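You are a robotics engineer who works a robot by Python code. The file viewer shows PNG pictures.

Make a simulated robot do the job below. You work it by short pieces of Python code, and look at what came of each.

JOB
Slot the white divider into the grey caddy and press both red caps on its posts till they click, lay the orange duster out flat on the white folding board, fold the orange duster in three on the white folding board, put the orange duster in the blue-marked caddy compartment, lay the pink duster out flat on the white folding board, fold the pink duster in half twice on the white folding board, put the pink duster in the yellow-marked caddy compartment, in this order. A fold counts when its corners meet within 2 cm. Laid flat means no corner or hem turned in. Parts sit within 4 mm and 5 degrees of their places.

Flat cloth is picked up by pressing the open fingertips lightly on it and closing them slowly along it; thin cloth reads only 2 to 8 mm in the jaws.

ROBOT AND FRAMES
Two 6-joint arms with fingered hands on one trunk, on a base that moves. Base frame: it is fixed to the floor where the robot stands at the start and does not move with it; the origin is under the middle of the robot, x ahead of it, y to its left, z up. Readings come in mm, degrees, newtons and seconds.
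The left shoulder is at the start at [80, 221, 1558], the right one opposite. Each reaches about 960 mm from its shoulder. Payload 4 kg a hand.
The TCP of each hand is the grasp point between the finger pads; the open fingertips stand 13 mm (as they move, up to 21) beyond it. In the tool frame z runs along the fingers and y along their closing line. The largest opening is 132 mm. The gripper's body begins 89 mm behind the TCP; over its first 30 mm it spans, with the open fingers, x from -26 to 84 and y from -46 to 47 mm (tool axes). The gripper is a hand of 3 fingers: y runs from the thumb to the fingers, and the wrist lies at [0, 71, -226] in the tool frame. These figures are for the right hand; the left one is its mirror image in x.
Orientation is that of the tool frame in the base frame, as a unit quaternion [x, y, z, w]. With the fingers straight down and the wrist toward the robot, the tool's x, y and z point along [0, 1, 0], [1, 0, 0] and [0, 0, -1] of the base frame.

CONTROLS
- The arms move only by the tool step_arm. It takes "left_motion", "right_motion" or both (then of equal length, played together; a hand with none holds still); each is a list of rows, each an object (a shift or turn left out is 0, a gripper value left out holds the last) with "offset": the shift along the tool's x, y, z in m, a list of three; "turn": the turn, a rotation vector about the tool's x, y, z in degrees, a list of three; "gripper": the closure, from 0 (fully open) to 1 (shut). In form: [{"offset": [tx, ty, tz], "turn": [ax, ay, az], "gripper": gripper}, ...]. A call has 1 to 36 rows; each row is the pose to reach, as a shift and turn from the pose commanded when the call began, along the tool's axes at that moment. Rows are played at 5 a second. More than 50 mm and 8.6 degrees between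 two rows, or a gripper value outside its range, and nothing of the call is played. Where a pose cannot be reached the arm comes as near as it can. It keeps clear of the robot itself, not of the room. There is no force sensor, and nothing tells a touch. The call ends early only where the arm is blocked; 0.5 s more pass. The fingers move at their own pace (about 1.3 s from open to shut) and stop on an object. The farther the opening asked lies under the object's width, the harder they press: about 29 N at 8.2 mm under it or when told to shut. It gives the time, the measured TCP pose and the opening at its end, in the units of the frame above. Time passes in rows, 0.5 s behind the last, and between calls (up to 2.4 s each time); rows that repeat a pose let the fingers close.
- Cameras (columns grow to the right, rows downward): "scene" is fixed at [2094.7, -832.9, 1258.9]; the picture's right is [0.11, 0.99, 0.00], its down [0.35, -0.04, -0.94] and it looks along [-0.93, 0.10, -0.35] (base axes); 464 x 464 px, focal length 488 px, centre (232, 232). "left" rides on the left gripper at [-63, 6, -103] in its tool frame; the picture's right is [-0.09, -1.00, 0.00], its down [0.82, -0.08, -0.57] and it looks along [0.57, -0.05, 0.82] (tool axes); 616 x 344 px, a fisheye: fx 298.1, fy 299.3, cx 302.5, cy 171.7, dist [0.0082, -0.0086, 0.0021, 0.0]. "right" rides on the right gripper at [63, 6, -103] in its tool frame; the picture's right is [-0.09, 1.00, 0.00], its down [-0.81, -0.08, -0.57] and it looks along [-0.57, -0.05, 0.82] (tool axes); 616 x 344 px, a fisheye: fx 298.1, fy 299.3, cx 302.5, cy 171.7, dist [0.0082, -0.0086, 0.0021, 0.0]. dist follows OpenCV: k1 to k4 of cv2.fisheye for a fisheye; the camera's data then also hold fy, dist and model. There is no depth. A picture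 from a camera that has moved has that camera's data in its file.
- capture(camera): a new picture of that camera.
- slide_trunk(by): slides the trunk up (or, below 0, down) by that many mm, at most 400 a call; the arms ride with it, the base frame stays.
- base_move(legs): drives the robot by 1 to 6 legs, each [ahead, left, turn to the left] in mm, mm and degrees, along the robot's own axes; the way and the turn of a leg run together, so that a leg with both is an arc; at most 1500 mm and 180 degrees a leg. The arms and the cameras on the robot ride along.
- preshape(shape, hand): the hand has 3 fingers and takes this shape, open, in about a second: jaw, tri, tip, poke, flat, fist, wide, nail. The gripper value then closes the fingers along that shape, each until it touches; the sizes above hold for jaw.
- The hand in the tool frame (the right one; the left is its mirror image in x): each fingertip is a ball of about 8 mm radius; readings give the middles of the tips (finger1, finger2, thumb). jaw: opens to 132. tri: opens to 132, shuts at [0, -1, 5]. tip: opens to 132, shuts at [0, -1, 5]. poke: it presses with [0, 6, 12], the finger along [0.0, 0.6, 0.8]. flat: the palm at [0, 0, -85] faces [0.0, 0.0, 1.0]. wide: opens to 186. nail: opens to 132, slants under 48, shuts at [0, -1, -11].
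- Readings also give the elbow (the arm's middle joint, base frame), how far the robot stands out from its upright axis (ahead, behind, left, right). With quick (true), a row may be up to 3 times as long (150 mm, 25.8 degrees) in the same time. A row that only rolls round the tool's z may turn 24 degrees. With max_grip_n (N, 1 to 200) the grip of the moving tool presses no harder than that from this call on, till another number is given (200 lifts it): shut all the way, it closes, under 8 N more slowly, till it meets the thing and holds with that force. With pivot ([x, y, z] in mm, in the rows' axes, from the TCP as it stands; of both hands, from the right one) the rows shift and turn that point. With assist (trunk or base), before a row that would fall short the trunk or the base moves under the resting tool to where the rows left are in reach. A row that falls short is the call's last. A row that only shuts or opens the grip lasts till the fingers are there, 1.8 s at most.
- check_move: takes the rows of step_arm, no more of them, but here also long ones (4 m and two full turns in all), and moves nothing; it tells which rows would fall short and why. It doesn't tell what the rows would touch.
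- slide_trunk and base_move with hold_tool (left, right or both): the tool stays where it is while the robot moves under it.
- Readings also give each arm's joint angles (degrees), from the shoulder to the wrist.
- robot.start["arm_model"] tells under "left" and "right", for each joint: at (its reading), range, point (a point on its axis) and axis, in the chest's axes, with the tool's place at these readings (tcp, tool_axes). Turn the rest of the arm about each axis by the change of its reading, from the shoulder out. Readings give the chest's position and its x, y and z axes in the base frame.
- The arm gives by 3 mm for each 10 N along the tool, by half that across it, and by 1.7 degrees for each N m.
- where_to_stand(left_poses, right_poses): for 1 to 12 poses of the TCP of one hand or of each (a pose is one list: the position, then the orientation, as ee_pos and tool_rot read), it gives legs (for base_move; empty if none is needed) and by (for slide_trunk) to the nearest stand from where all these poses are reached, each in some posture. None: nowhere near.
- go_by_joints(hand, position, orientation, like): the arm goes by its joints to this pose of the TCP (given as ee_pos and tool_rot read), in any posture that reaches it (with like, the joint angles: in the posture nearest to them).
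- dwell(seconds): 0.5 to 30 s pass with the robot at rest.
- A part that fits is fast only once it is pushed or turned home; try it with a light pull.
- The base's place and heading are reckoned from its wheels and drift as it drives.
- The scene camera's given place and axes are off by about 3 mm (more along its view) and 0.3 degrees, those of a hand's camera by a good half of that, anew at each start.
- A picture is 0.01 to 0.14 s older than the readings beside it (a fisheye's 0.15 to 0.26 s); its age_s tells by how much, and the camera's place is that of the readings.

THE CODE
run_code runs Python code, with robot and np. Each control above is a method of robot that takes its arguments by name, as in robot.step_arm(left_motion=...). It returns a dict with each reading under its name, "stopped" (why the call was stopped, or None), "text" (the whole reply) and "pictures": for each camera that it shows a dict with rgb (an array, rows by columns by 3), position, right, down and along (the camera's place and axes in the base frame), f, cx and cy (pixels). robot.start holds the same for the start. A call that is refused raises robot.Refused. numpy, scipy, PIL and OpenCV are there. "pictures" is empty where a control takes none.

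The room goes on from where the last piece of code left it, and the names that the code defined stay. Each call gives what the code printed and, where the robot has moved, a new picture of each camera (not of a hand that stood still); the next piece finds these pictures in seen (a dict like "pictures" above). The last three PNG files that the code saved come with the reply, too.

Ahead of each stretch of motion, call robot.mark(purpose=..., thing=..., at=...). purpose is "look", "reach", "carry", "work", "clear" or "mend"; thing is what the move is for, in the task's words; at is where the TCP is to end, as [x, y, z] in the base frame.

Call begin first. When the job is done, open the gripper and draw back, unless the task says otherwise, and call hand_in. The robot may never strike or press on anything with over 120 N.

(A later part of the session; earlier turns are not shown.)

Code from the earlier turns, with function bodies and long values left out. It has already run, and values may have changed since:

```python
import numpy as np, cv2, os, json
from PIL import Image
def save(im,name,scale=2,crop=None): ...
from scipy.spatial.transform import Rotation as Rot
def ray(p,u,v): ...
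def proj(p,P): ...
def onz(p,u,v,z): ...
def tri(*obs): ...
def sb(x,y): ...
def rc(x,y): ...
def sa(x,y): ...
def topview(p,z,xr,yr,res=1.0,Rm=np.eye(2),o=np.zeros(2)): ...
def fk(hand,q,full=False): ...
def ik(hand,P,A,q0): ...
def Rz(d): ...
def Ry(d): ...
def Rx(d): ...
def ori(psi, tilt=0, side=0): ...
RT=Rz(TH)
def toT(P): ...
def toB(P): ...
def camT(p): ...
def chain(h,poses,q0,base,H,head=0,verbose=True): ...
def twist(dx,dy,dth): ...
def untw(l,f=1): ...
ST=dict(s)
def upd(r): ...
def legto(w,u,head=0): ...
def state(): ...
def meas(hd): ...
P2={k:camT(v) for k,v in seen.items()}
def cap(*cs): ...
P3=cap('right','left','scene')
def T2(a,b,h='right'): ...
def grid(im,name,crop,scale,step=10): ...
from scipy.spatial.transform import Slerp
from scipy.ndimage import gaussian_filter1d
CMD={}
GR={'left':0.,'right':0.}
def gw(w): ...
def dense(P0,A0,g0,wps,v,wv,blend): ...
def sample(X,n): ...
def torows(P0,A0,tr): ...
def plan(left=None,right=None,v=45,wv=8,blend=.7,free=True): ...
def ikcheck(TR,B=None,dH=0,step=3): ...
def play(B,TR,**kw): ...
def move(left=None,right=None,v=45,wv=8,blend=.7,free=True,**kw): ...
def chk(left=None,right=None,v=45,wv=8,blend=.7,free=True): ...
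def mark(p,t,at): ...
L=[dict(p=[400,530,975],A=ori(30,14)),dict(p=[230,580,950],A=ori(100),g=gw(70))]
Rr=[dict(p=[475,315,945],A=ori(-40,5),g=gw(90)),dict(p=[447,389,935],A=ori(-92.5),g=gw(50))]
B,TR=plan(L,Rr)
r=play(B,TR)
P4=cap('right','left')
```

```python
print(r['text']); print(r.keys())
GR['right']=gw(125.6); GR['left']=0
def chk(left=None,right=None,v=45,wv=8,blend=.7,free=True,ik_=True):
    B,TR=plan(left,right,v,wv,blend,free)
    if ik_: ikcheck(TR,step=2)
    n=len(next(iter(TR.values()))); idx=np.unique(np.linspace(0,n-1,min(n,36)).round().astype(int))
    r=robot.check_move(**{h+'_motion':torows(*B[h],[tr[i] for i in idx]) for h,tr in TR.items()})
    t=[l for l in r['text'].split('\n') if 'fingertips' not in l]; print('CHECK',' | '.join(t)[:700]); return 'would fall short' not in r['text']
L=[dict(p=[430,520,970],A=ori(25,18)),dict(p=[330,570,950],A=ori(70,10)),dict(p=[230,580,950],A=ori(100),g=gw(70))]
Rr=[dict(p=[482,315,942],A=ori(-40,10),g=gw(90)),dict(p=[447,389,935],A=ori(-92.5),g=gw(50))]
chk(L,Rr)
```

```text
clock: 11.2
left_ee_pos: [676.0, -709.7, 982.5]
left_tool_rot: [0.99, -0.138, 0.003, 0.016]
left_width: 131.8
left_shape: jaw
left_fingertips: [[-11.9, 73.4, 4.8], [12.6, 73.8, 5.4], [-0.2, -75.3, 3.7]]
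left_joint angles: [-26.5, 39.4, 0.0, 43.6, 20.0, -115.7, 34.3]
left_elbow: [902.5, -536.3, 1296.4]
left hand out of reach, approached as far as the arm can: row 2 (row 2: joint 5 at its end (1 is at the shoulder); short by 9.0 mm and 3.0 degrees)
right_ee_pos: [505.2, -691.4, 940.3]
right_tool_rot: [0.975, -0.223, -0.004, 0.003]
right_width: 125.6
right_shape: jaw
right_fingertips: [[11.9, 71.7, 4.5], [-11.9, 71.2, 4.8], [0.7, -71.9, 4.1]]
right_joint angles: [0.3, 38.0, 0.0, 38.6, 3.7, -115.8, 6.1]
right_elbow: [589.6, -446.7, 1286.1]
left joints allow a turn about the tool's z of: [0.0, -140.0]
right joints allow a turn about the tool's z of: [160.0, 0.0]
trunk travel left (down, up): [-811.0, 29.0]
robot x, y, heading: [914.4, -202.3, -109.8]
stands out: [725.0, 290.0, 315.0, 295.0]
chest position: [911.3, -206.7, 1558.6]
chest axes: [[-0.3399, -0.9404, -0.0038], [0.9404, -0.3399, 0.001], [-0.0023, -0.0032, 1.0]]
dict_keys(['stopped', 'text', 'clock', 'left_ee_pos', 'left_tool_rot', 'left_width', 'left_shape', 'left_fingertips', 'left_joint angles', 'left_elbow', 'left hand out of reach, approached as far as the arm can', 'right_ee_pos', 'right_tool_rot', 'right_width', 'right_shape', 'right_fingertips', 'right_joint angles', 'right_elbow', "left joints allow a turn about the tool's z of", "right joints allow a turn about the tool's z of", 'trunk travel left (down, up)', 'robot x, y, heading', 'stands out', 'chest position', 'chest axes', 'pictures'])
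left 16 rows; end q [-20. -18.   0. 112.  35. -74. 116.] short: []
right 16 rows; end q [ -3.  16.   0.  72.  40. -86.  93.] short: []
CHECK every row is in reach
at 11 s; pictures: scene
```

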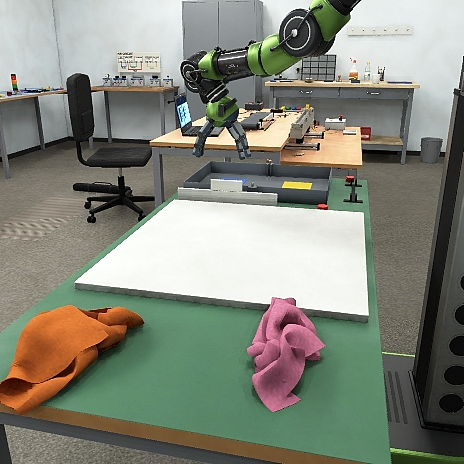

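```python
class Short(Exception): pass
def play(B,TR,**kw):
    n=len(next(iter(TR.values()))); B=dict(B); i=0
    nch=int(np.ceil(n/36)); sz=int(np.ceil(n/nch)); bad=None
    while i<n:
        a={h+'_motion':torows(*B[h],tr[i:i+sz]) for h,tr in TR.items()}
        r=upd(robot.step_arm(**a,**kw))
        for h,tr in TR.items():
            P,A,g=tr[min(i+sz,n)-1]; B[h]=(P,A); CMD[h]=(P,A); GR[h]=g
        i+=sz
        odd=[k for k in r if 'out of reach' in k or 'blocked' in k]
        if r.get('stopped') or odd:
            bad=str(r.get('stopped'))+str([(k,r[k]) for k in odd]); break
    for h in TR:
        P,A=meas(h); print(' ',h,'at',P,'err',P-CMD[h][0],'rot',np.degrees(Rot.from_matrix(A@CMD[h][1].T).as_rotvec()),'w',ST[h+'_width'],'H',ST['chest position'][2],'t',ST['clock'])
    if bad:
        for h in TR: CMD[h]=meas(h)
        raise Short(bad)
    return r
def precheck(B,TR):
    n=len(next(iter(TR.values()))); idx=np.unique(np.linspace(0,n-1,min(n,36)).round().astype(int))
    r=robot.check_move(**{h+'_motion':torows(*B[h],[tr[i] for i in idx]) for h,tr in TR.items()})
    t=' | '.join(l for l in r['text'].split('\n') if 'fingertips' not in l)
    return 'every row is in reach' in t,t
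def move(left=None,right=None,v=45,wv=8,blend=.7,free=True,check=True,**kw):
    B,TR=plan(left,right,v,wv,blend,free)
    if check:
        ok,t=precheck(B,TR)
        if not ok:
            ikcheck(TR,step=2); raise Short('not moved: '+t[:800])
    return play(B,TR,**kw)
mark('reach','white divider',[447,389,865])
r=move(L,Rr)
P4=cap('right','left')
state(); print(ST['right_fingertips'])
save(P4['right']['rgb'],'a.png',2.5)
```

```text
left at [228.2 581.2 951.6] err [-1.8  1.2  1.6] rot [ 0.1 -0.1  0.1] w 69.0 H 1558.5 t 15.7
  right at [442.4 389.5 939. ] err [-4.6  0.5  4. ] rot [ 0.1 -0.1  0.2] w 49.0 H 1558.5 t 15.7
t 15.7 base [-113.3  521.2] -0.5 H 1558.5
left [228.2 581.2 951.6] y [-0.18, 0.98, 0.0] z [0.001, 0.002, -1.0] psi 100.1 w 69.0 [-19.8, -18.3, 0.0, 112.6, 34.9, -74.4, 116.8]
right [442.4 389.5 939. ] y [-0.04, -1.0, -0.0] z [0.001, 0.002, -1.0] psi -92.3 w 49.0 [-2.8, 14.9, 0.0, 74.6, 40.1, -86.6, 93.0]
[[11.8, 32.9, 6.9], [-12.5, 33.0, 6.3], [1.1, -34.2, 3.8]]
at 16 s; pictures: scene, right, left, a.png
```

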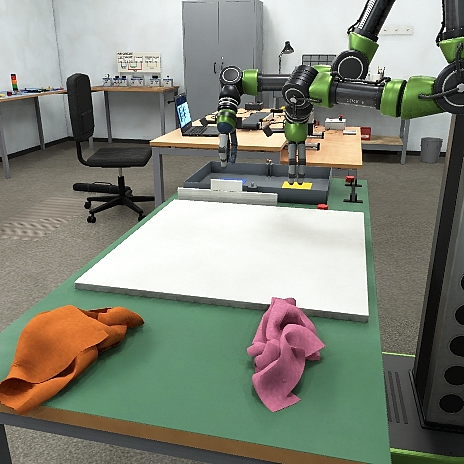

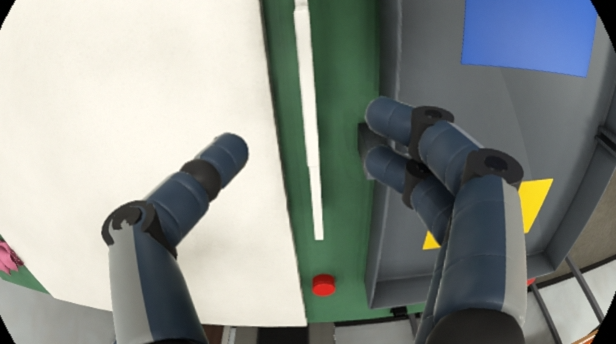

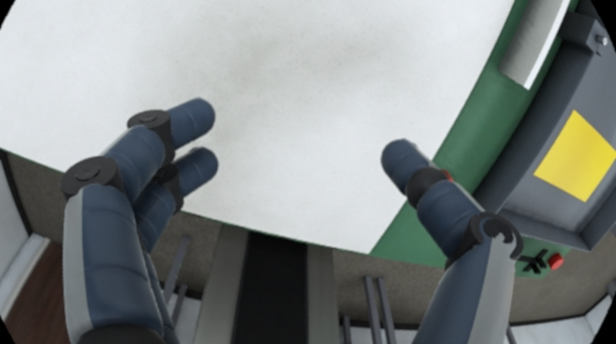

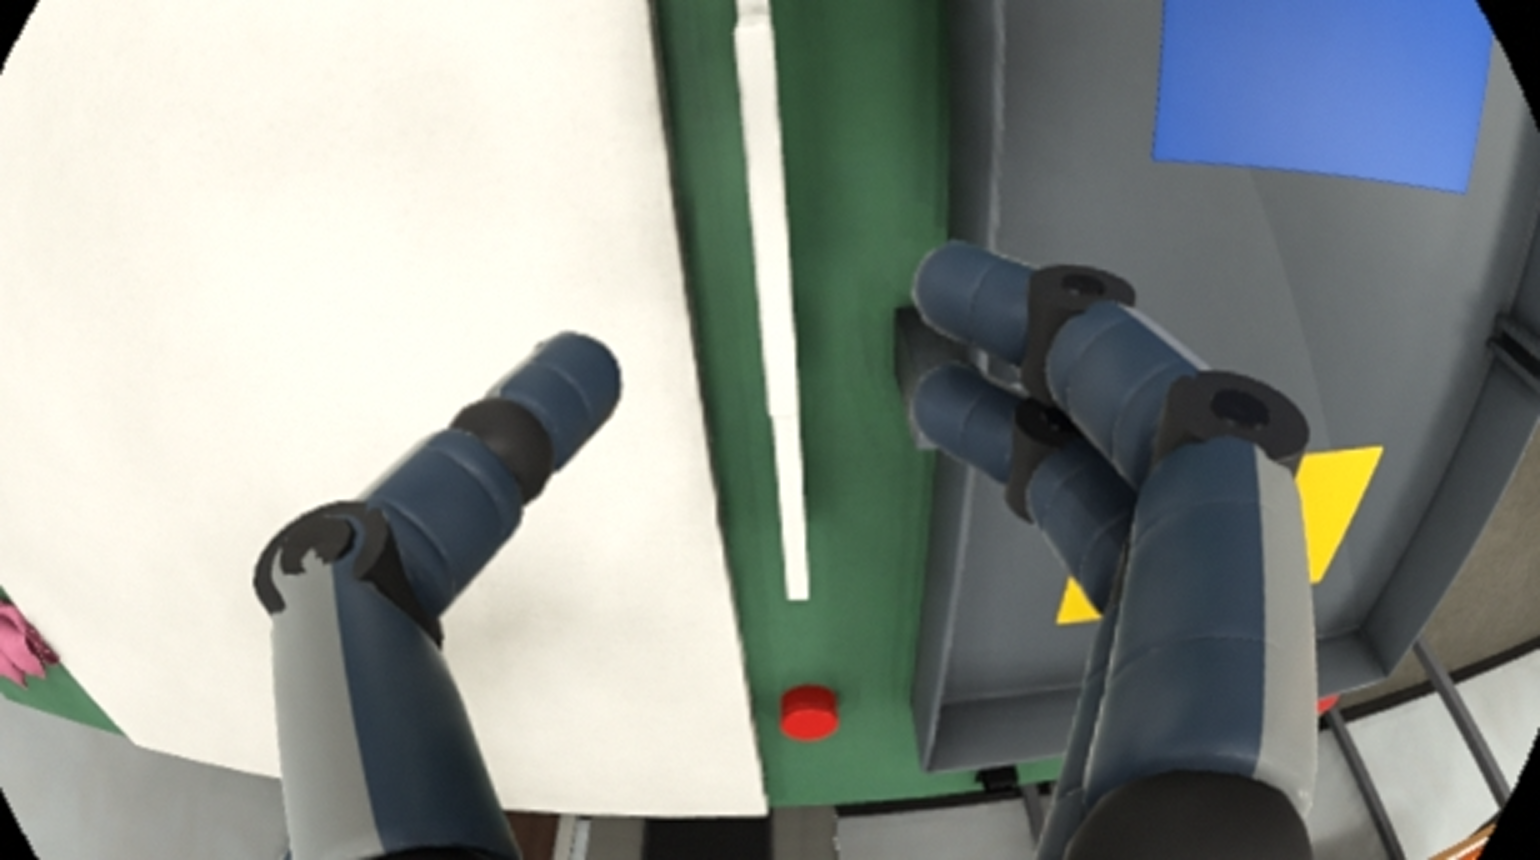

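```python
grid(P4['right']['rgb'],'a.png',(270,0,350,60),12,5)
grid(P4['right']['rgb'],'b.png',(280,150,360,310),7,10)
grid(P4['left']['rgb'],'c.png',(480,0,616,110),8,10)
print('near end',tri((P4['right'],*rc(798,599)),(P3['left'],491.8,30.5)))
for z in (844,848,852): print(z,onz(P4['right'],*rc(798,599),z))
for z in (878,882,886): print(z,onz(P4['right'],*rc(783,414),z),onz(P4['right'],*rc(735,28),z),onz(P4['right'],*rc(772,26),z))
print('blue',tri((P4['right'],*rc(1153,160)),(P3['right'],*rc(642,285))),tri((P4['right'],*rc(1466,193)),(P3['right'],*rc(695,622))))
print('cap2',tri((P4['right'],*rc(809,720)),(P3['left'],562,62.5)))
print('board corner',tri((P4['right'],*rc(767,815)),(P3['left'],597.5,108.3)))
```

```text
near end (array([277.5, 395.6, 836.2]), [0.5, 0.5])
844 [286.1 394.6 844. ]
848 [290.5 394.3 848. ]
852 [295. 394. 852.]
878 [395.9 389.  878. ] [493.3 387.5 878. ] [492.7 379.8 878. ]
882 [398.5 388.8 882. ] [493.6 387.3 882. ] [493.  379.8 882. ]
886 [401.2 388.6 886. ] [493.9 387.1 886. ] [493.3 379.8 886. ]
blue (array([441. , 263.9, 825.1]), [0.8, 0.8]) (array([433.7, 103.8, 827.6]), [0.8, 0.8])
cap2 (array([118.3, 402. , 792.9]), [0.0, 0.0])
board corner (array([  1.4, 442.1, 799.1]), [0.3, 0.3])
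at 16 s; pictures: a.png, b.png, c.png
```

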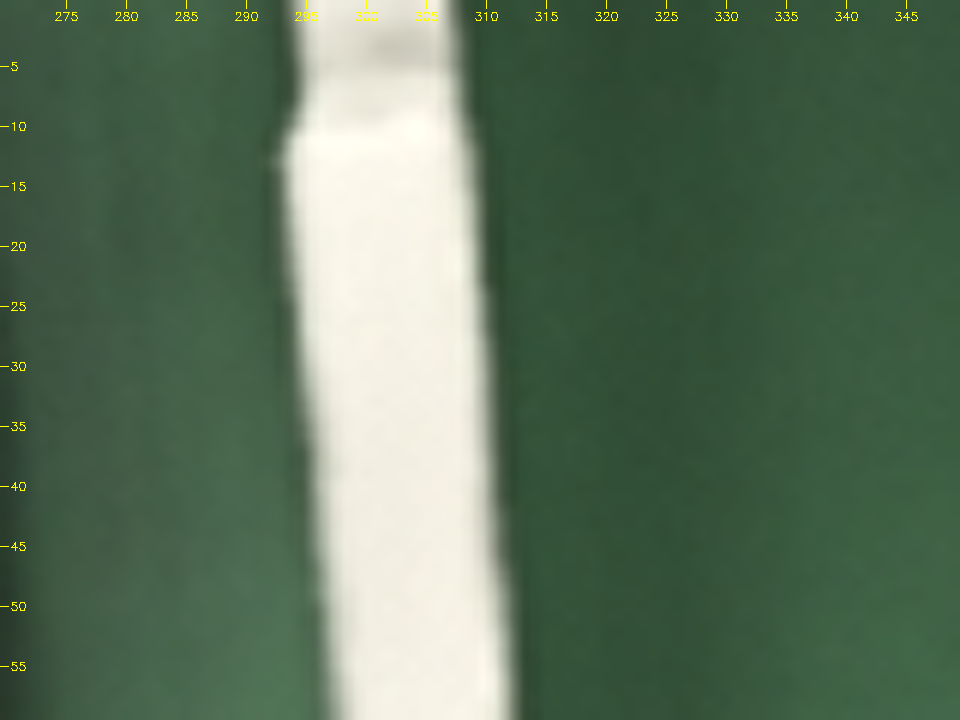

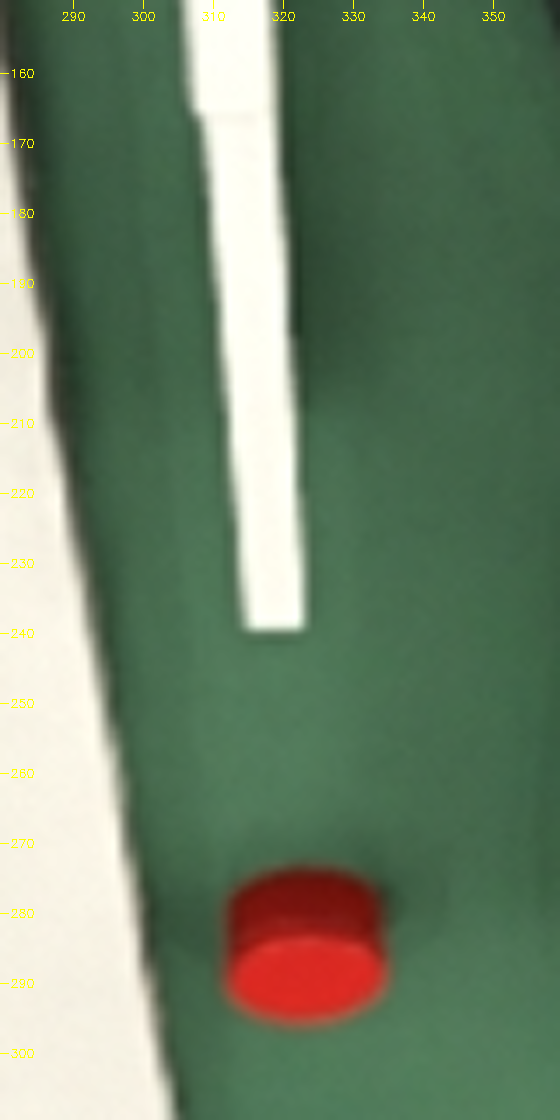

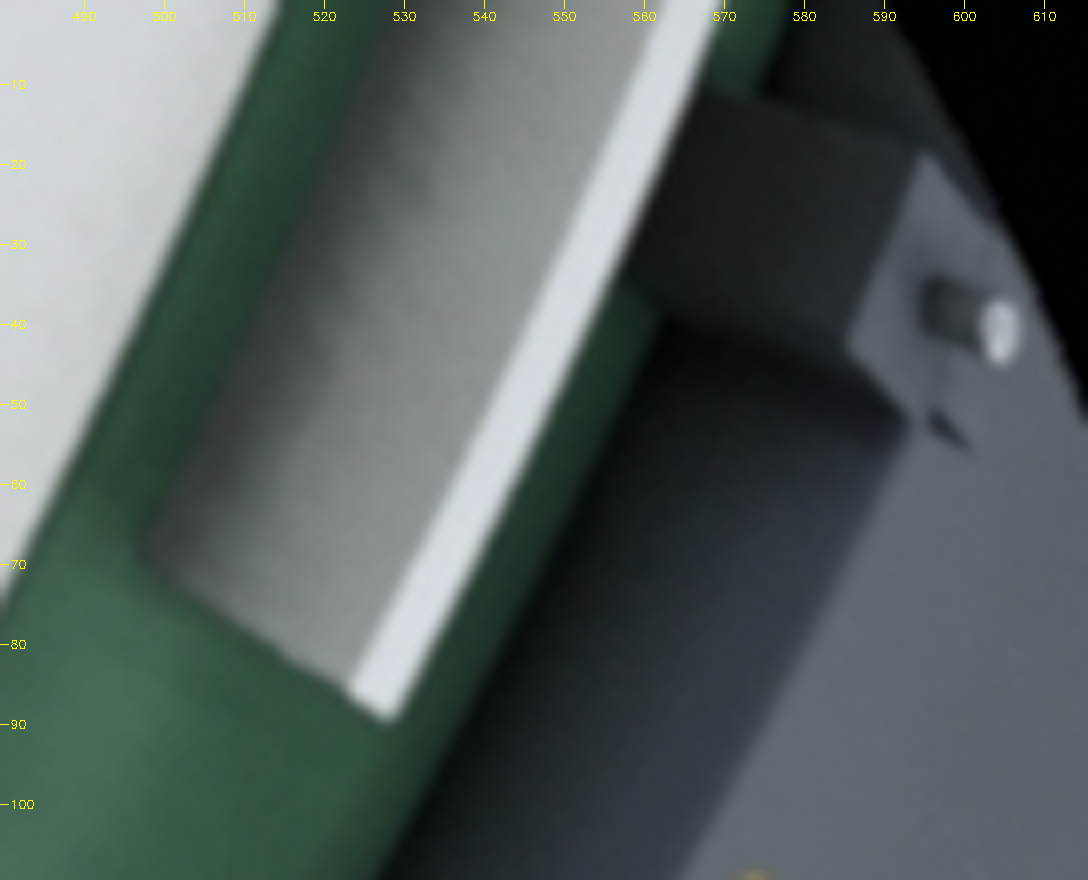

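```python
print('near end',tri((P4['right'],318.7,239.3),(P3['left'],491.8,30.5),(P4['left'],525.7,87.7)))
print('near end LL',tri((P3['left'],491.8,30.5),(P4['left'],525.7,87.7)))
print('near end RL',tri((P4['right'],318.7,239.3),(P4['left'],525.7,87.7)))
print('post2',tri((P3['right'],*rc(335,130)),(P4['left'],604,40.5)))
print('board corner',tri((P4['right'],*rc(767,815)),(P3['left'],597.5,108.3),(P4['left'],370,254)))
print('yellow',tri((P3['right'],*rc(155,339)),(P4['left'],534,174)),tri((P3['right'],*rc(315,316)),(P4['left'],574,110)))
for z in (800,803): print(onz(P4['left'],497.5,69,z))
print(P4['left']['position'],P4['right']['position'])
```

```text
near end (array([284.5, 395.2, 844.2]), [1.3, 1.3, 0.4])
near end LL (array([284.5, 396. , 845.8]), [0.2, 0.2])
near end RL (array([284.9, 394.5, 843.5]), [0.5, 0.5])
post2 (array([370.4, 338.1, 861.1]), [0.6, 0.6])
board corner (array([ 27.4, 438.6, 814.4]), [2.5, 1.4, 1.8])
yellow (array([197.7, 267.9, 806.1]), [1.9, 1.9]) (array([296.3, 261.5, 804.4]), [2.1, 2.1])
[285.8 399.1 800. ]
[285.8 401.4 803. ]
[ 287.3  598.  1054. ] [ 504.9  380.8 1040.7]
at 16 s; pictures: none, as the robot has not moved
```

```python
mark('reach','white divider',[444.5,386.3,866])
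r=move(right=[dict(p=[444.5,386.3,905],A=ori(-93.05),g=gw(36),v=25),dict(p=[444.5,386.3,866],v=15)])
r=move(right=[dict(g=gw(14),gv=.06),dict(g=1,gv=.04),dict(n=1)],blend=0,free=False)
P5=cap('right','left')
state(); print(ST['right_fingertips'])
save(P5['right']['rgb'],'a.png',2.5)
```

```text
right at [445.1 386.4 866.4] err [0.6 0.1 0.4] rot [0.2 0.  0.3] w 36.3 H 1558.5 t 17.2
  right at [445.2 386.5 866.1] err [0.7 0.2 0.1] rot [0.2 0.  0.3] w 14.0 H 1558.5 t 19.7
t 19.7 base [-113.3  521.2] -0.5 H 1558.5
left [228.1 581.2 951.6] y [-0.18, 0.98, 0.0] z [0.001, 0.002, -1.0] psi 100.1 w 69.0 [-19.9, -18.3, 0.0, 112.6, 34.9, -74.3, 116.8]
right [445.2 386.5 866.1] y [-0.05, -1.0, -0.0] z [-0.0, 0.003, -1.0] psi -92.7 w 14.0 [-2.5, 18.6, 0.0, 56.9, 41.5, -75.8, 83.9]
[[12.2, 9.8, 2.4], [-12.6, 9.5, 2.5], [-0.4, -9.5, 0.8]]
at 20 s; pictures: scene, right, a.png
```

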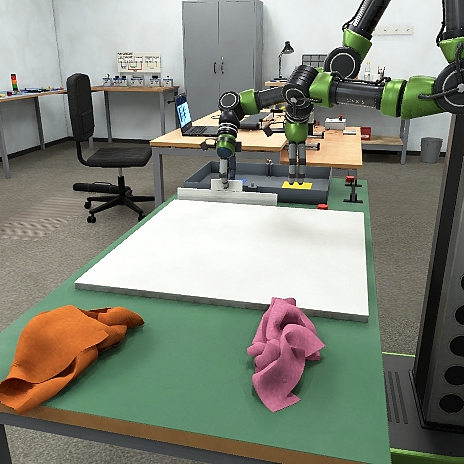

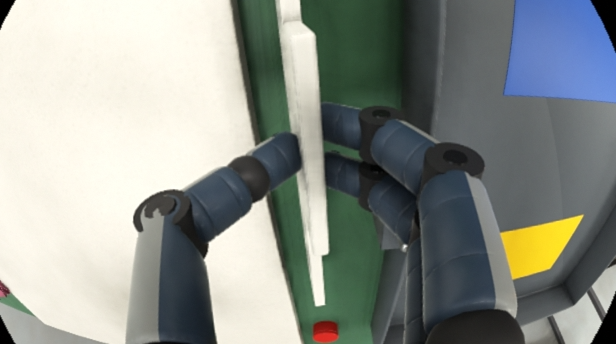

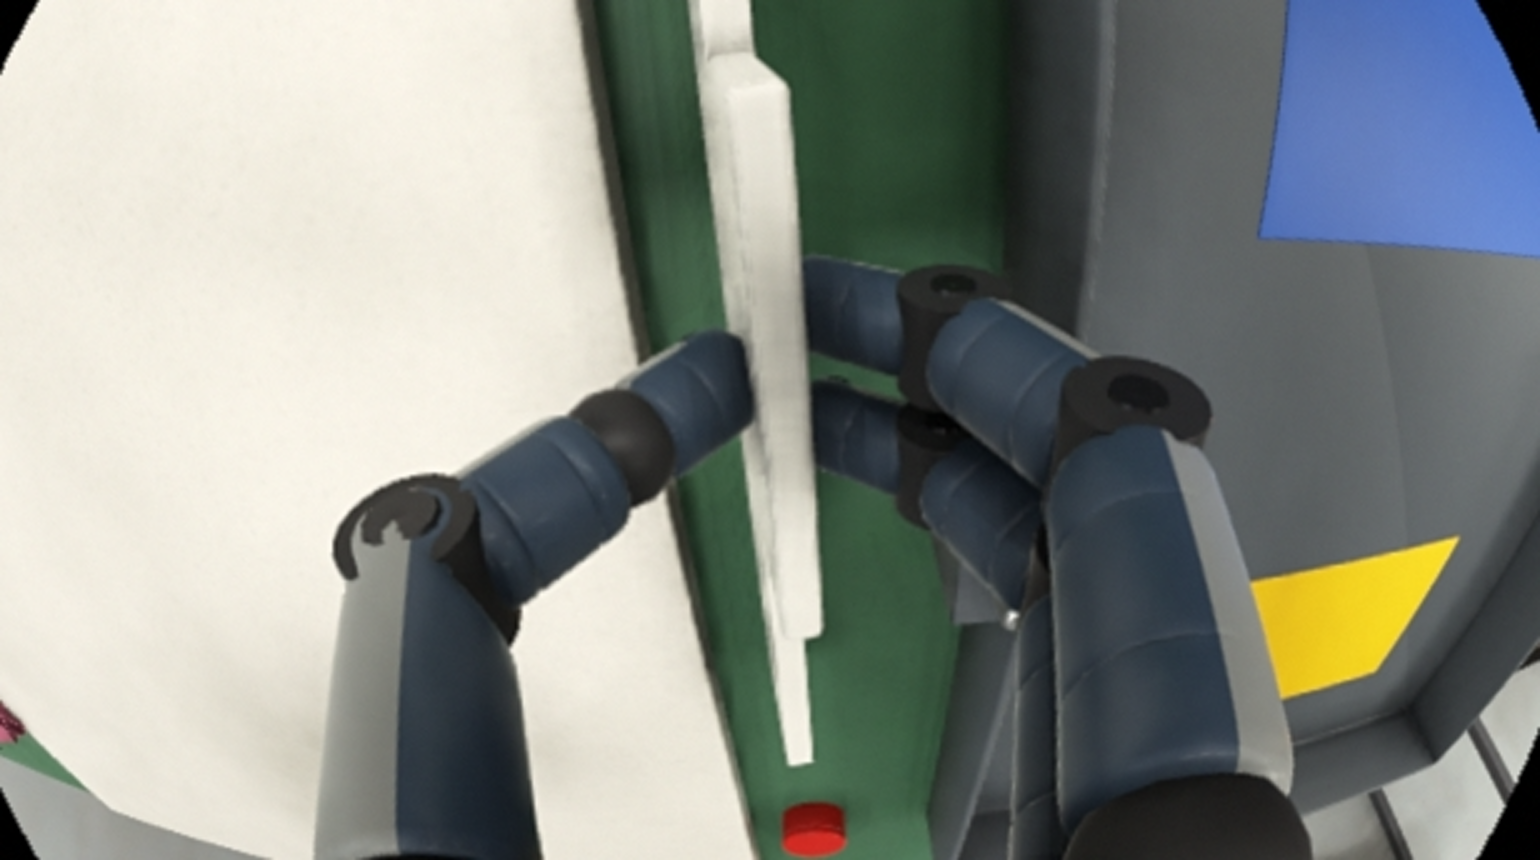

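```python
def camTool(p,h):
    P,A=meas(h); q=dict(p); q['position']=(p['position']-P)@A
    for k in('right','down','along'): q[k]=np.array(p[k])@A
    return q
CR=camTool(P5['right'],'right'); print(CR['position'])
for n,(x,y),z in [('top far L',(727,92),-13.5),('top far R',(789,86),-13.5),('base far L',(707,58),21.5),('base far R',(751,53),21.5),('top near L',(785,639),-13.5),('top near R',(823,635),-13.5),('end L',(789,765),21.5),('end R',(813,763),21.5)]:
    print(n,onz(CR,*rc(x,y),z))
grid(P5['right']['rgb'],'a.png',(260,0,350,70),12,5)
grid(P5['right']['rgb'],'b.png',(280,220,360,320),9,10)
grid(P5['left']['rgb'],'c.png',(480,0,616,110),8,10)
```

```text
[  62.4    4.8 -101.8]
top far L [ 48.5  -0.1 -13.5]
top far R [ 48.5   7.1 -13.5]
base far L [49.  -4.6 21.5]
base far R [49.   2.5 21.5]
top near L [-47.   -0.5 -13.5]
top near R [-46.6   6.6 -13.5]
end L [-157.5   -5.8   21.5]
end R [-157.1    2.1   21.5]
at 20 s; pictures: a.png, b.png, c.png
```

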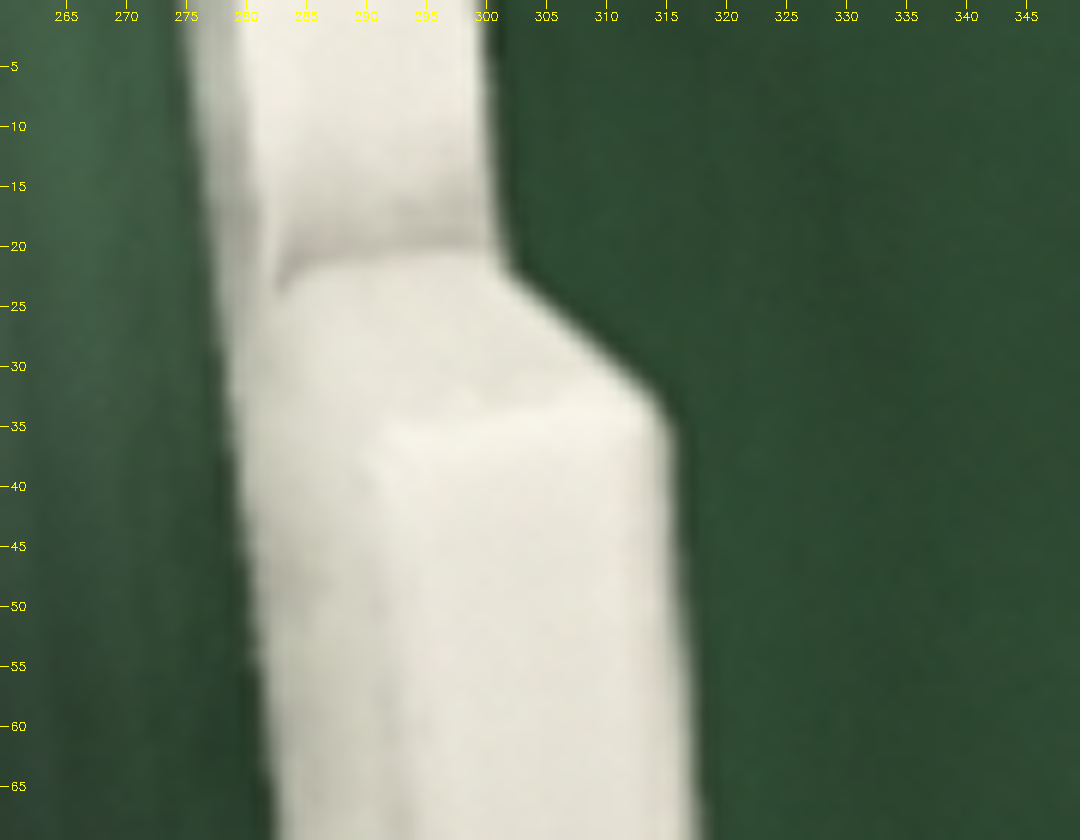

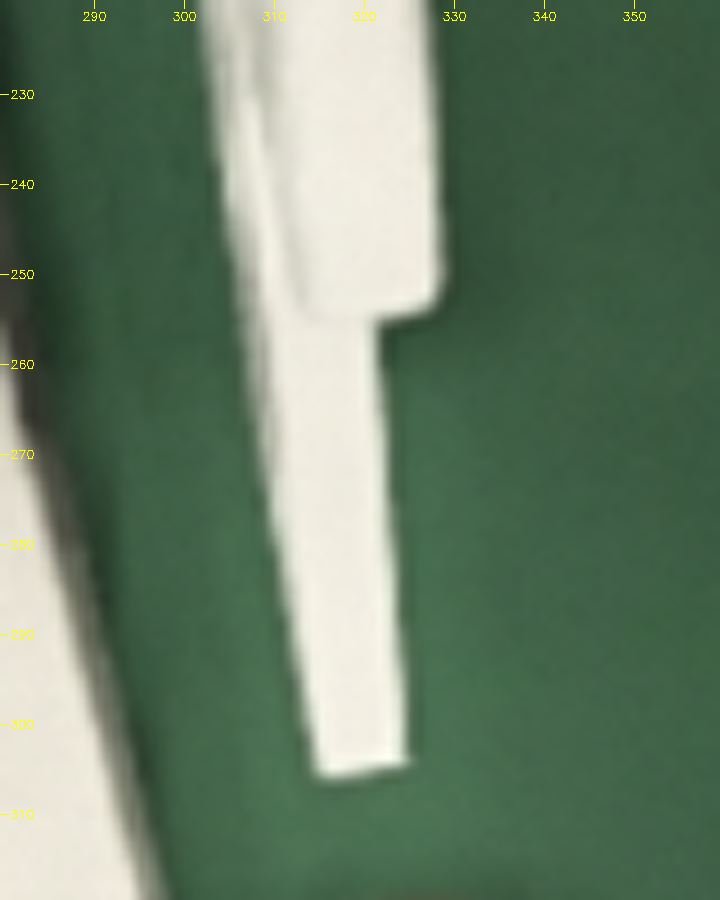

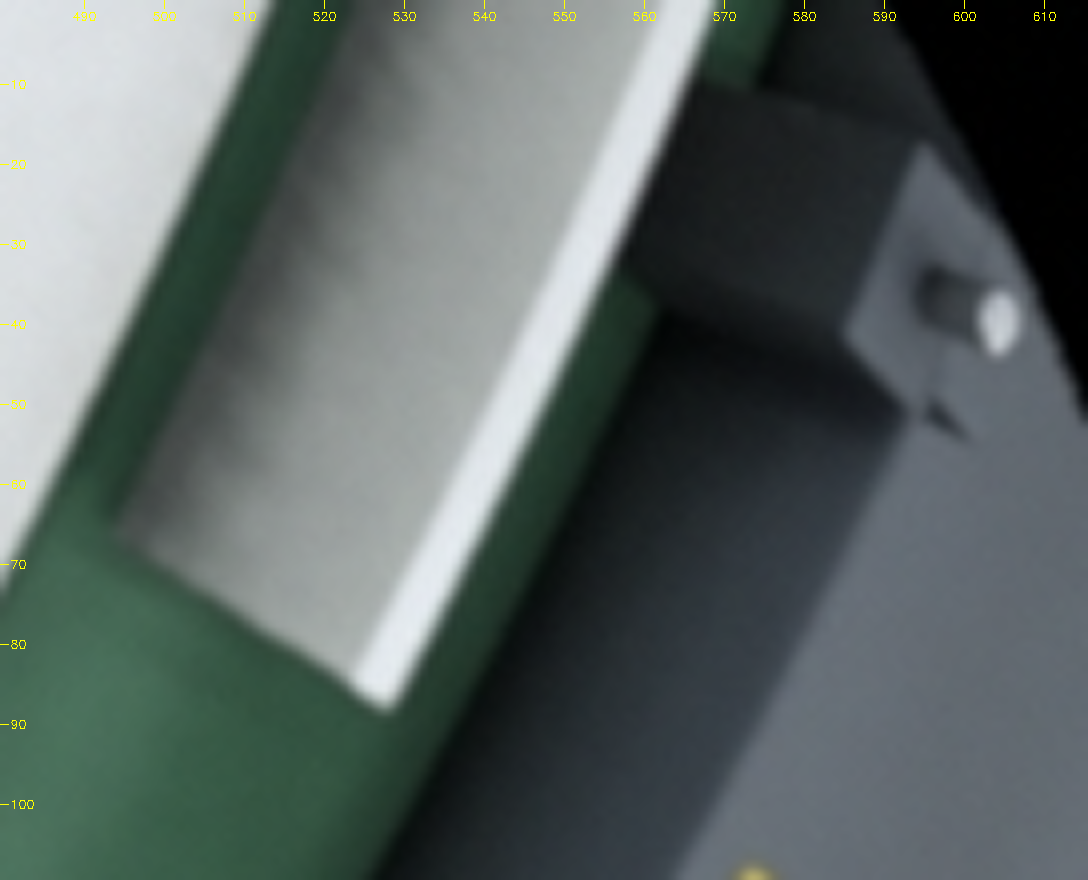

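```python
DIV=dict(o=np.array([0.9,-1.0,21.5]),R=Rx(7.4))
def divpose(c,psi,side=0):
    Ad=ori(psi,0,side); A=Ad@DIV['R'].T
    return dict(p=np.array(c,float)-A@DIV['o'],A=A)
print(divpose([362.6,172,910],-182.7))
W=[dict(p=[445,386.5,915],v=25),dict(p=[440,375,948],A=ori(-100,2),v=30),
   dict(p=[395,255,950],A=ori(-150,5),v=35,wv=7),divpose([362.6,172,922],-182.7),dict(**divpose([362.6,172,906],-182.7),v=10)]
mark('carry','white divider',divpose([362.6,172,849],-182.7)['p'])
r=move(right=W,v=35,wv=7)
P6=cap('right','left','scene')
state(); print(ST['right_fingertips'])
save(P6['right']['rgb'],'a.png',2.5)
```

```text
{'p': array([364.4, 172.8, 931.4]), 'A': array([[-0. , -1. , -0.1],
       [-1. ,  0. ,  0. ],
       [ 0. ,  0.1, -1. ]])}
  right at [362.9 173.8 928.1] err [-1.6  1.   0.7] rot [-0.3 -0.1 -0.4] w 14.2 H 1558.8 t 23.9
t 23.9 base [-113.3  521.2] -0.5 H 1558.8
left [228.2 580.8 951.6] y [-0.18, 0.98, 0.0] z [0.001, 0.002, -1.0] psi 100.1 w 69.0 [-19.8, -18.2, 0.0, 112.5, 35.0, -74.4, 116.8]
right [362.9 173.8 928.1] y [-0.99, 0.05, 0.13] z [-0.127, 0.002, -0.992] psi 176.9 w 14.2 [18.4, -0.5, 0.0, 93.2, 9.5, -61.2, 161.9]
[[12.2, 9.8, 2.4], [-12.6, 9.5, 2.5], [-0.4, -9.5, 0.8]]
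at 24 s; pictures: scene, right, a.png
```

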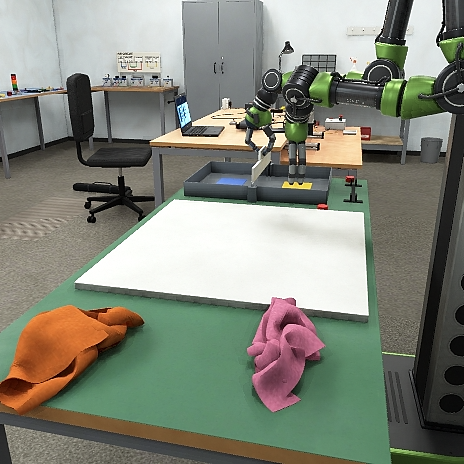

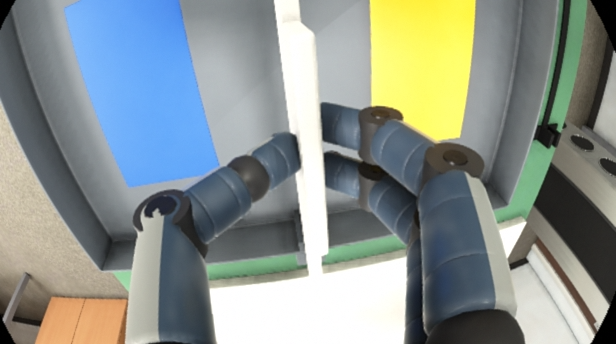

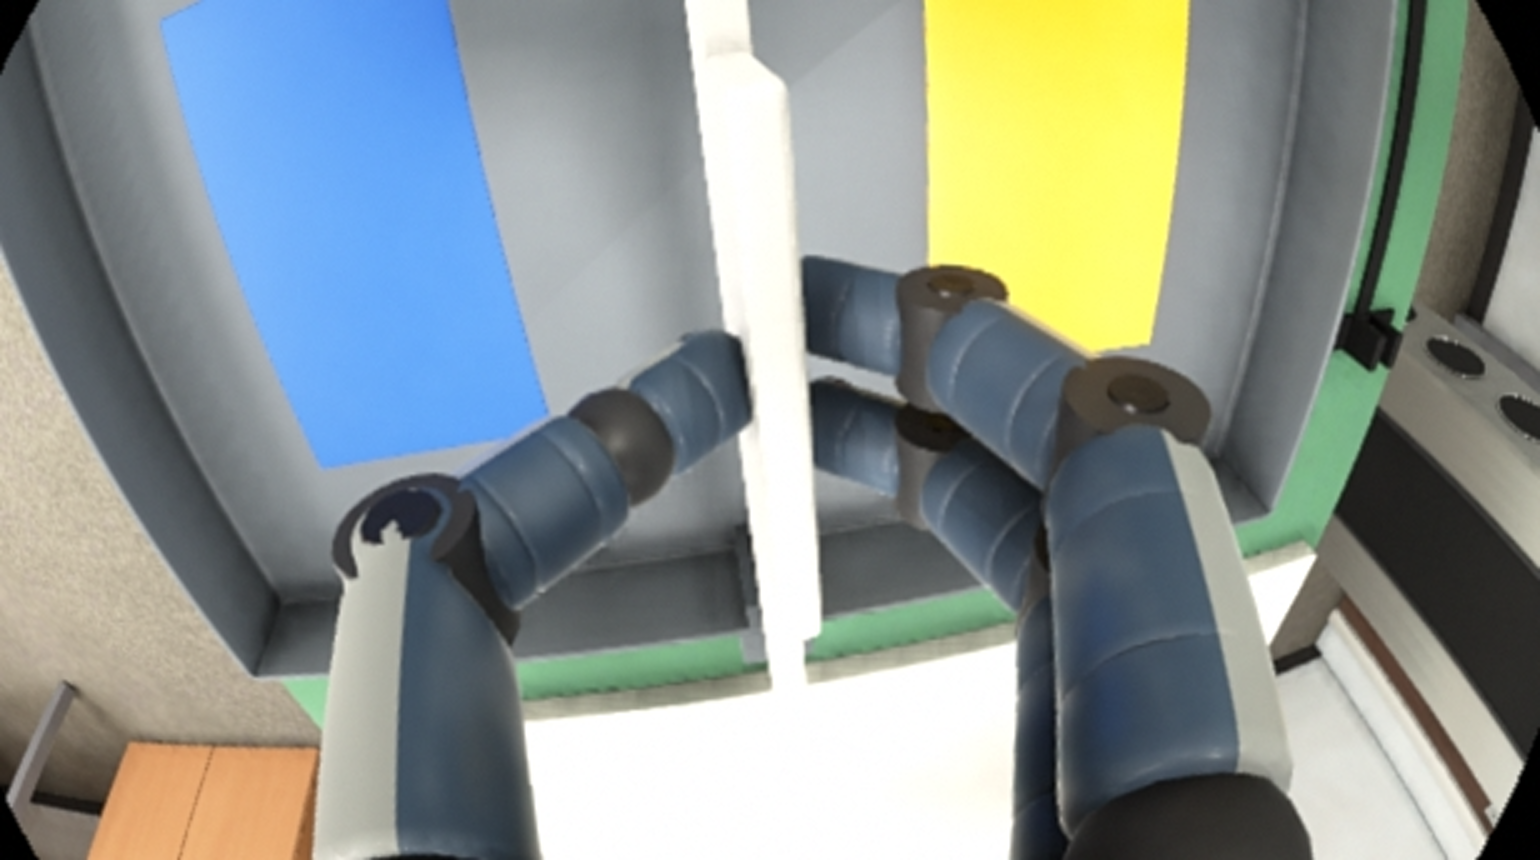

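```python
from scipy.ndimage import map_coordinates
def edge(p,a,b,n=20,half=4,chan=None):
    im=p['rgb'].astype(float); a=np.array(a,float);b=np.array(b,float); d=(b-a)/np.linalg.norm(b-a); nr=np.array([-d[1],d[0]]); out=[]
    for t in np.linspace(0,1,n):
        c=a+(b-a)*t; ss=np.arange(-half,half+.01,.25)
        pr=np.stack([np.mean([map_coordinates(im[...,k],[(c[1]+ss*nr[1]+j*d[1]),(c[0]+ss*nr[0]+j*d[0])],order=1) for j in(-1,0,1)],0) for k in range(3)],1)
        pr=pr@np.array(chan if chan is not None else [.3,.6,.1])
        g=np.abs(np.gradient(gaussian_filter1d(pr,2))); i=np.argmax(g); lo,hi=max(i-5,0),min(i+6,len(g))
        w=g[lo:hi]**2; out.append(c+nr*(w@ss[lo:hi])/w.sum())
    return np.array(out)
def linefit(p,pts,z,axis=1):
    X=np.array([onz(p,u,v,z) for u,v in pts]); k=np.polyfit(X[:,axis],X[:,1-axis],1)
    return k,np.std(np.polyval(k,X[:,axis])-X[:,1-axis]),X
p=P6['right']
for z in (804.,):
    kb,sb_,Xb=linefit(p,edge(p,rc(452,10),rc(543,400),half=6),z); ky,sy,Xy=linefit(p,edge(p,rc(925,10),rc(929,255),chan=[0,0,1]),z)
    kb2,sb2,_=linefit(p,edge(p,rc(165,40),rc(318,455),half=8),z); ky2,sy2,_=linefit(p,edge(p,rc(1188,10),rc(1153,330),half=6,chan=[0,0,1]),z)
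    for k,s_ in((kb,sb_),(ky,sy),(kb2,sb2),(ky2,sy2)): print('%.2f deg  w@172 %.1f  sd %.2f'%(np.degrees(np.arctan(k[0])),np.polyval(k,172),s_))
    print('mid',np.polyval((kb+ky)/2,[12,172,332]),np.polyval((kb2+ky2)/2,[12,172,332]))
Pm,Am=meas('right')
for n,x in (('end -x',[-157.3,-1.85,21.5]),('mid',[0.9,-1.2,21.5]),('end +x',[159,-0.55,21.5])):
    print(n,Pm+Am@np.array(x),'bottom',Pm+Am@(np.array(x)+44.5*DIV['R'][:,2]))
grid(p['rgb'],'a.png',(270,195,350,285),10,10)
grid(P6['left']['rgb'],'b.png',(500,0,616,130),8,10)
grid(P6['scene']['rgb'],'c.png',(220,130,310,210),12,10)
```

```text
2.74 deg  w@172 430.4  sd 0.11
4.07 deg  w@172 292.6  sd 1.48
2.22 deg  w@172 529.8  sd 0.88
2.87 deg  w@172 193.9  sd 1.59
mid [352.  361.5 371. ] [354.7 361.8 369. ]
end -x [370.5 330.8 905.8] bottom [370.5 330.6 861.3]
mid [361.3 172.9 906.6] bottom [361.3 172.7 862.1]
end +x [352.1  15.  907.5] bottom [352.1  14.8 863. ]
at 24 s; pictures: a.png, b.png, c.png
```

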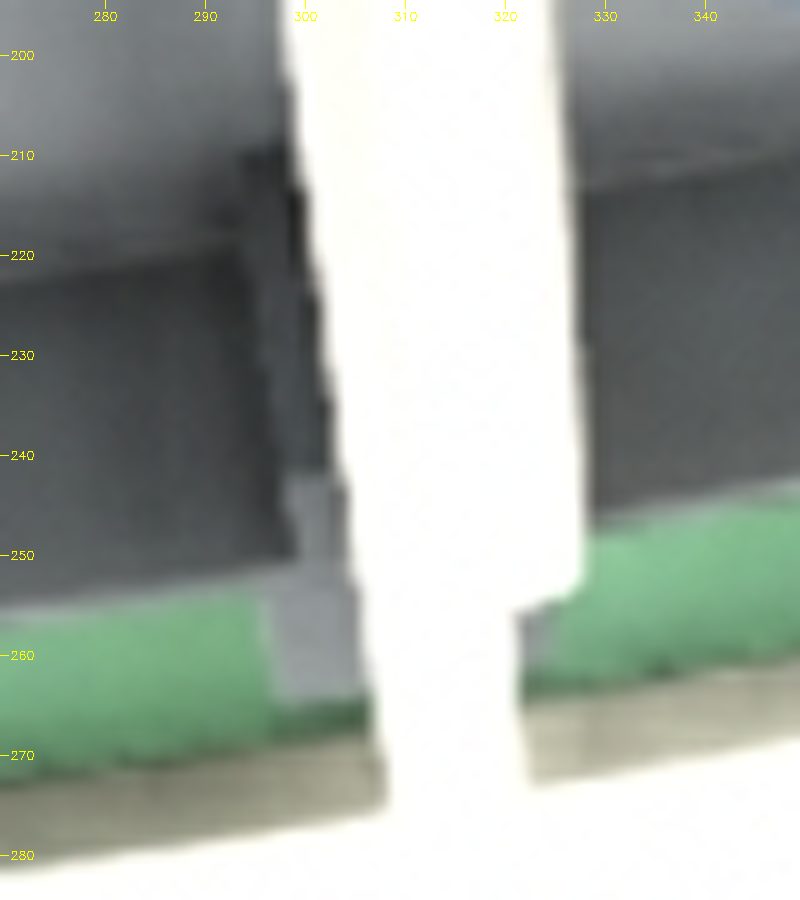

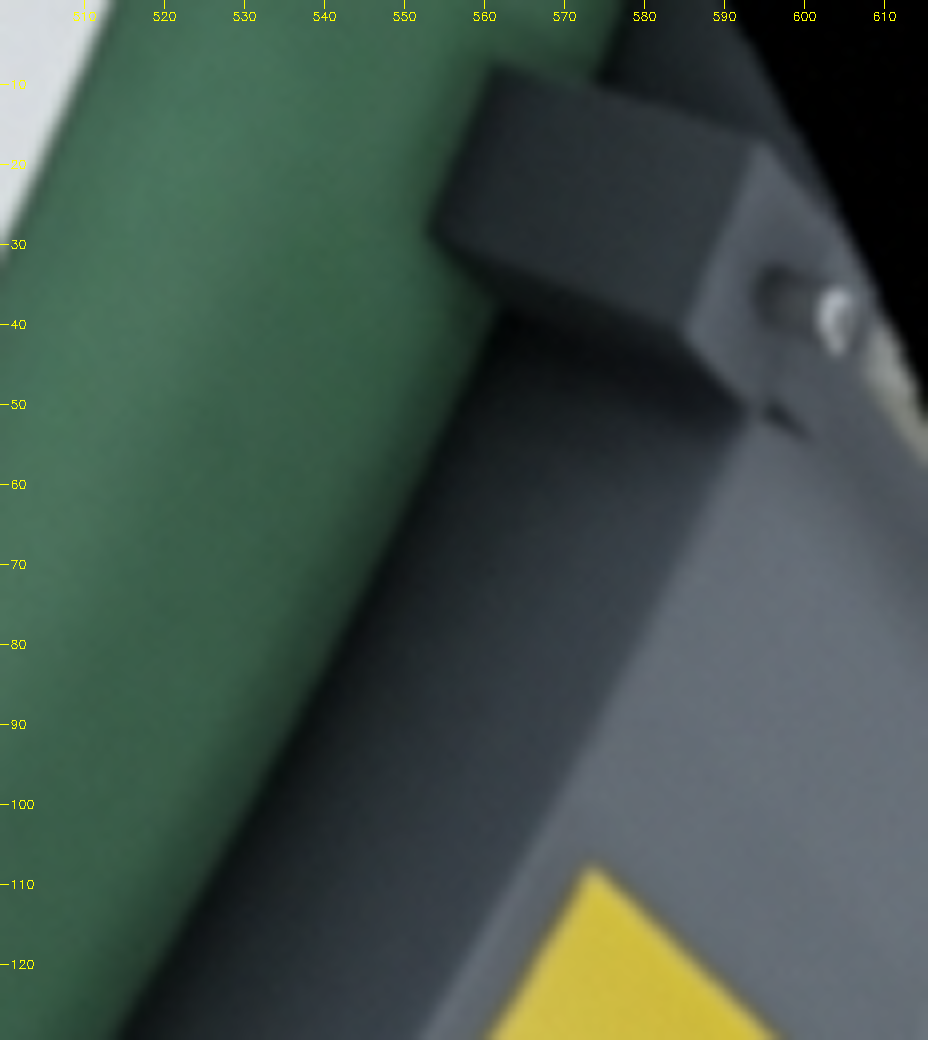

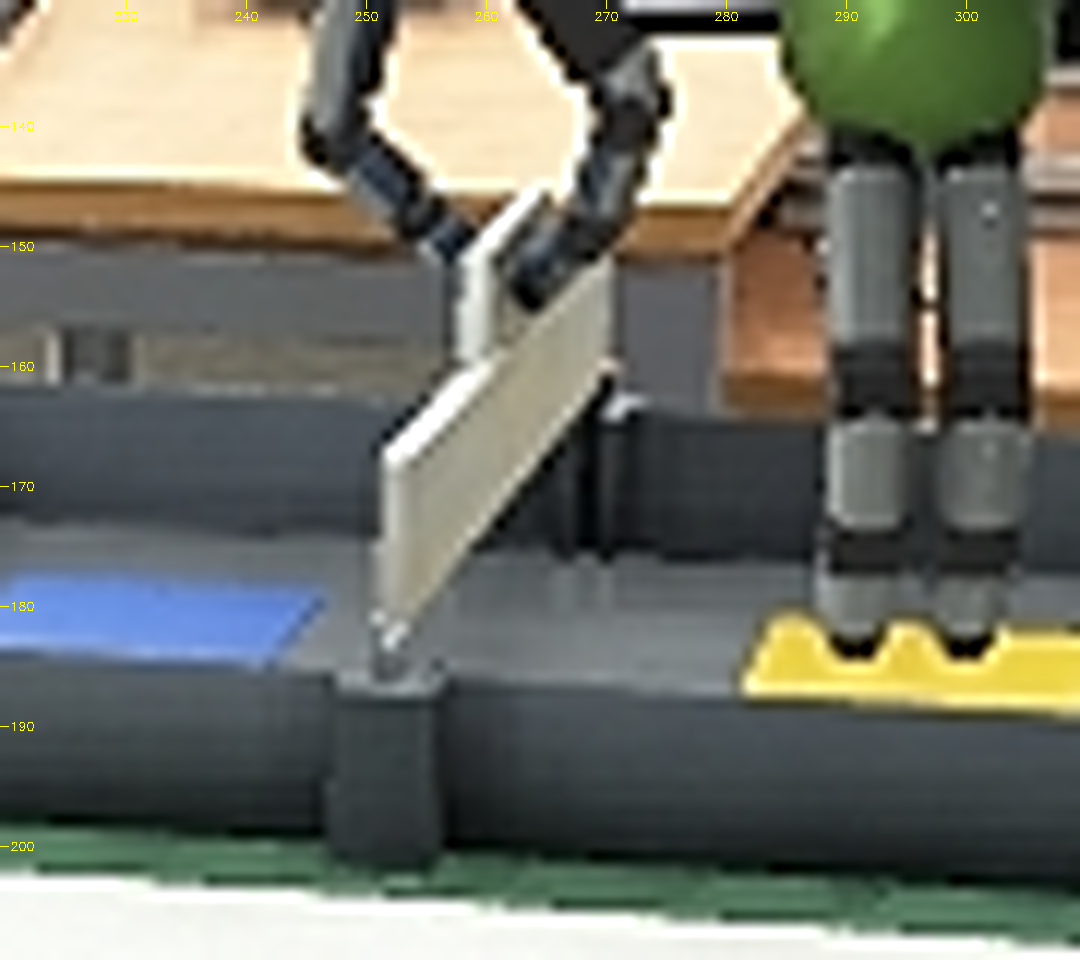

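```python
Y=[1,1,-2];Bc=[-1,0,1]
def edges(p,lst,z,axis=1,at=172):
    ks=[]
    for a,b,ch,half in lst:
        k,sd,X=linefit(p,edge(p,a,b,half=half,chan=ch),z,axis); ks.append(k)
        print('%.2f deg  @%d %.1f  sd %.2f'%(np.degrees(np.arctan(k[0])),at,np.polyval(k,at),sd))
    return ks
ks=edges(p,[(rc(452,10),rc(543,400),Bc,6),(rc(925,10),rc(929,255),Y,5),(rc(165,40),rc(318,455),Bc,8),(rc(1188,10),rc(1153,330),Y,6)],804)
print('mid',np.polyval((ks[0]+ks[1])/2,[14,172,331]),np.polyval((ks[2]+ks[3])/2,[14,172,331]))
for z in (849,851):
    print(z,'boss L',onz(p,296.2,260,z),'R',onz(p,324.7,258,z),'boss end',onz(p,302,264.7,z),'inner wall',onz(p,298.5,250.7,z),'outer',onz(p,294,253.5,z),'rib end',onz(p,297.8,242,z))
print('floor/wall',onz(p,280,221,804),onz(p,335,211.5,804),'blue end',onz(p,*rc(323,468),804),onz(p,*rc(162,21),804))
for nm,q,f in (('P3',P3['right'],[((342,193),(395,181)),((335,130),(578,792))]),):
    for z in (849,851): print(z,[onz(q,*rc(*a),z) for a in ((342,193),(395,181),(352,154),(1005,751),(992,745),(1172,105))])
    for z in (860,862): print(z,[onz(q,*rc(*a),z) for a in ((335,130),(578,792))])
    print([onz(q,*rc(*a),804) for a in ((642,285),(923,274),(695,622),(894,613),(990,690),(1098,110))])
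```

```text
2.76 deg  @172 430.7  sd 0.04
3.36 deg  @172 292.5  sd 0.13
2.48 deg  @172 529.8  sd 0.05
3.38 deg  @172 192.5  sd 0.05
mid [353.1 361.6 370.1] [353.1 361.1 369.3]
849 boss L [384.  337.1 849. ] R [356.9 342.6 849. ] boss end [379.7 346.  849. ] inner wall [379.7 324.2 849. ] outer [384.4 326.9 849. ] rib end [378.4 312.2 849. ]
851 boss L [383.8 334.6 851. ] R [357. 340. 851.] boss end [379.6 343.4 851. ] inner wall [379.6 321.8 851. ] outer [384.2 324.6 851. ] rib end [378.3 310.  851. ]
floor/wall [394.1 325.1 804. ] [336.1 327.1 804. ] blue end [531.9 247.6 804. ] [524.1  71.4 804. ]
849 [array([359.6, 318.1, 849. ]), array([378.6, 317.8, 849. ]), array([366.9, 328.9, 849. ]), array([583.1,  -0.1, 849. ]), array([574.7,   8.7, 849. ]), array([601.3, 319.6, 849. ])]
851 [array([360.9, 318.5, 851. ]), array([379.8, 318.2, 851. ]), array([368.1, 329.1, 851. ]), array([582.2,   3.6, 851. ]), array([573.8,  12.2, 851. ]), array([600.2, 319.9, 851. ])]
860 [array([370.4, 338.3, 860. ]), array([353.6,   2.2, 860. ])]
862 [array([371.6, 338.6, 862. ]), array([355. ,   6.1, 862. ])]
[array([435.8, 255.4, 804. ]), array([535.1, 249.9, 804. ]), array([427.2,  77.1, 804. ]), array([525.8,  72.8, 804. ]), array([584.5,  -5.8, 804. ]), array([597.9, 308.1, 804. ])]
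at 24 s; pictures: none, as the robot has not moved
```

```python
Pm,Am=meas('right')
tgtA=Rz(0.35)@Ry(0)@Am
tgtA=Rx(0.3)@tgtA
tgtP=Pm+np.array([-0.1,-4.3,0])
r=move(right=[dict(p=tgtP,A=tgtA,n=2),dict(p=tgtP+[0,0,-8],n=2)],blend=.4)
def divreport():
    Pm,Am=meas('right')
    for n,x in (('end -x',[-155.5,-1.85,20.5]),('mid',[1.4,-1.2,20.5]),('end +x',[158,-0.55,20.5])):
        b=Pm+Am@(np.array(x)+45.5*DIV['R'][:,2]); print(n,'bottom',b,'off line %.1f'%(b[0]-(361.4+(b[1]-172)*np.tan(np.radians(2.95)))))
divreport()
P7=cap('right','left','scene'); p=P7['right']
def caddyfit(p):
    # predicted patch edges from the present estimate
    c=np.array([361.4,168.3,804]); Rc=Rz(-2.95); out=[]
    for y,a,b,ch in((69,-55,70,Bc),(-69,-55,25,Y),(168.5,-75,75,Bc),(-168.5,-60,70,Y)):
        pts=proj(p,np.array([c+Rc@np.array([y,t,0]) for t in np.linspace(a,b,8)]))
        e=np.concatenate([edge(p,pts[i],pts[i+1],n=3,half=5,chan=ch) for i in range(7) if min(pts[i][1],pts[i+1][1])>3])
        k,sd,X=linefit(p,e,804); out.append(k); print('%.2f %.1f %.2f'%(np.degrees(np.arctan(k[0])),np.polyval(k,172),sd),end=' | ')
    print('\nmid',np.polyval((out[0]+out[1])/2,[14,172,331]),np.polyval((out[2]+out[3])/2,[14,172,331]))
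caddyfit(p)
save(p['rgb'],'a.png',2.5)
grid(P7['left']['rgb'],'b.png',(560,0,616,80),12,10)
grid(p['rgb'],'c.png',(270,195,350,295),10,10)
```

```text
right at [363.8 168.4 920.7] err [ 1.  -1.1  0.6] rot [0.3 0.2 0.2] w 13.2 H 1558.8 t 25.5
end -x bottom [369.8 324.1 855.4] off line 0.5
mid bottom [362.1 167.4 854.7] off line 1.0
end +x bottom [354.5  11.  854. ] off line 1.4
2.80 429.4 0.06 | 3.22 291.5 0.09 | 2.71 528.3 0.07 | 3.05 191.5 0.09 | 
mid [352.1 360.5 368.8] [351.9 359.9 367.9]
at 25 s; pictures: scene, right, a.png, b.png, c.png
```

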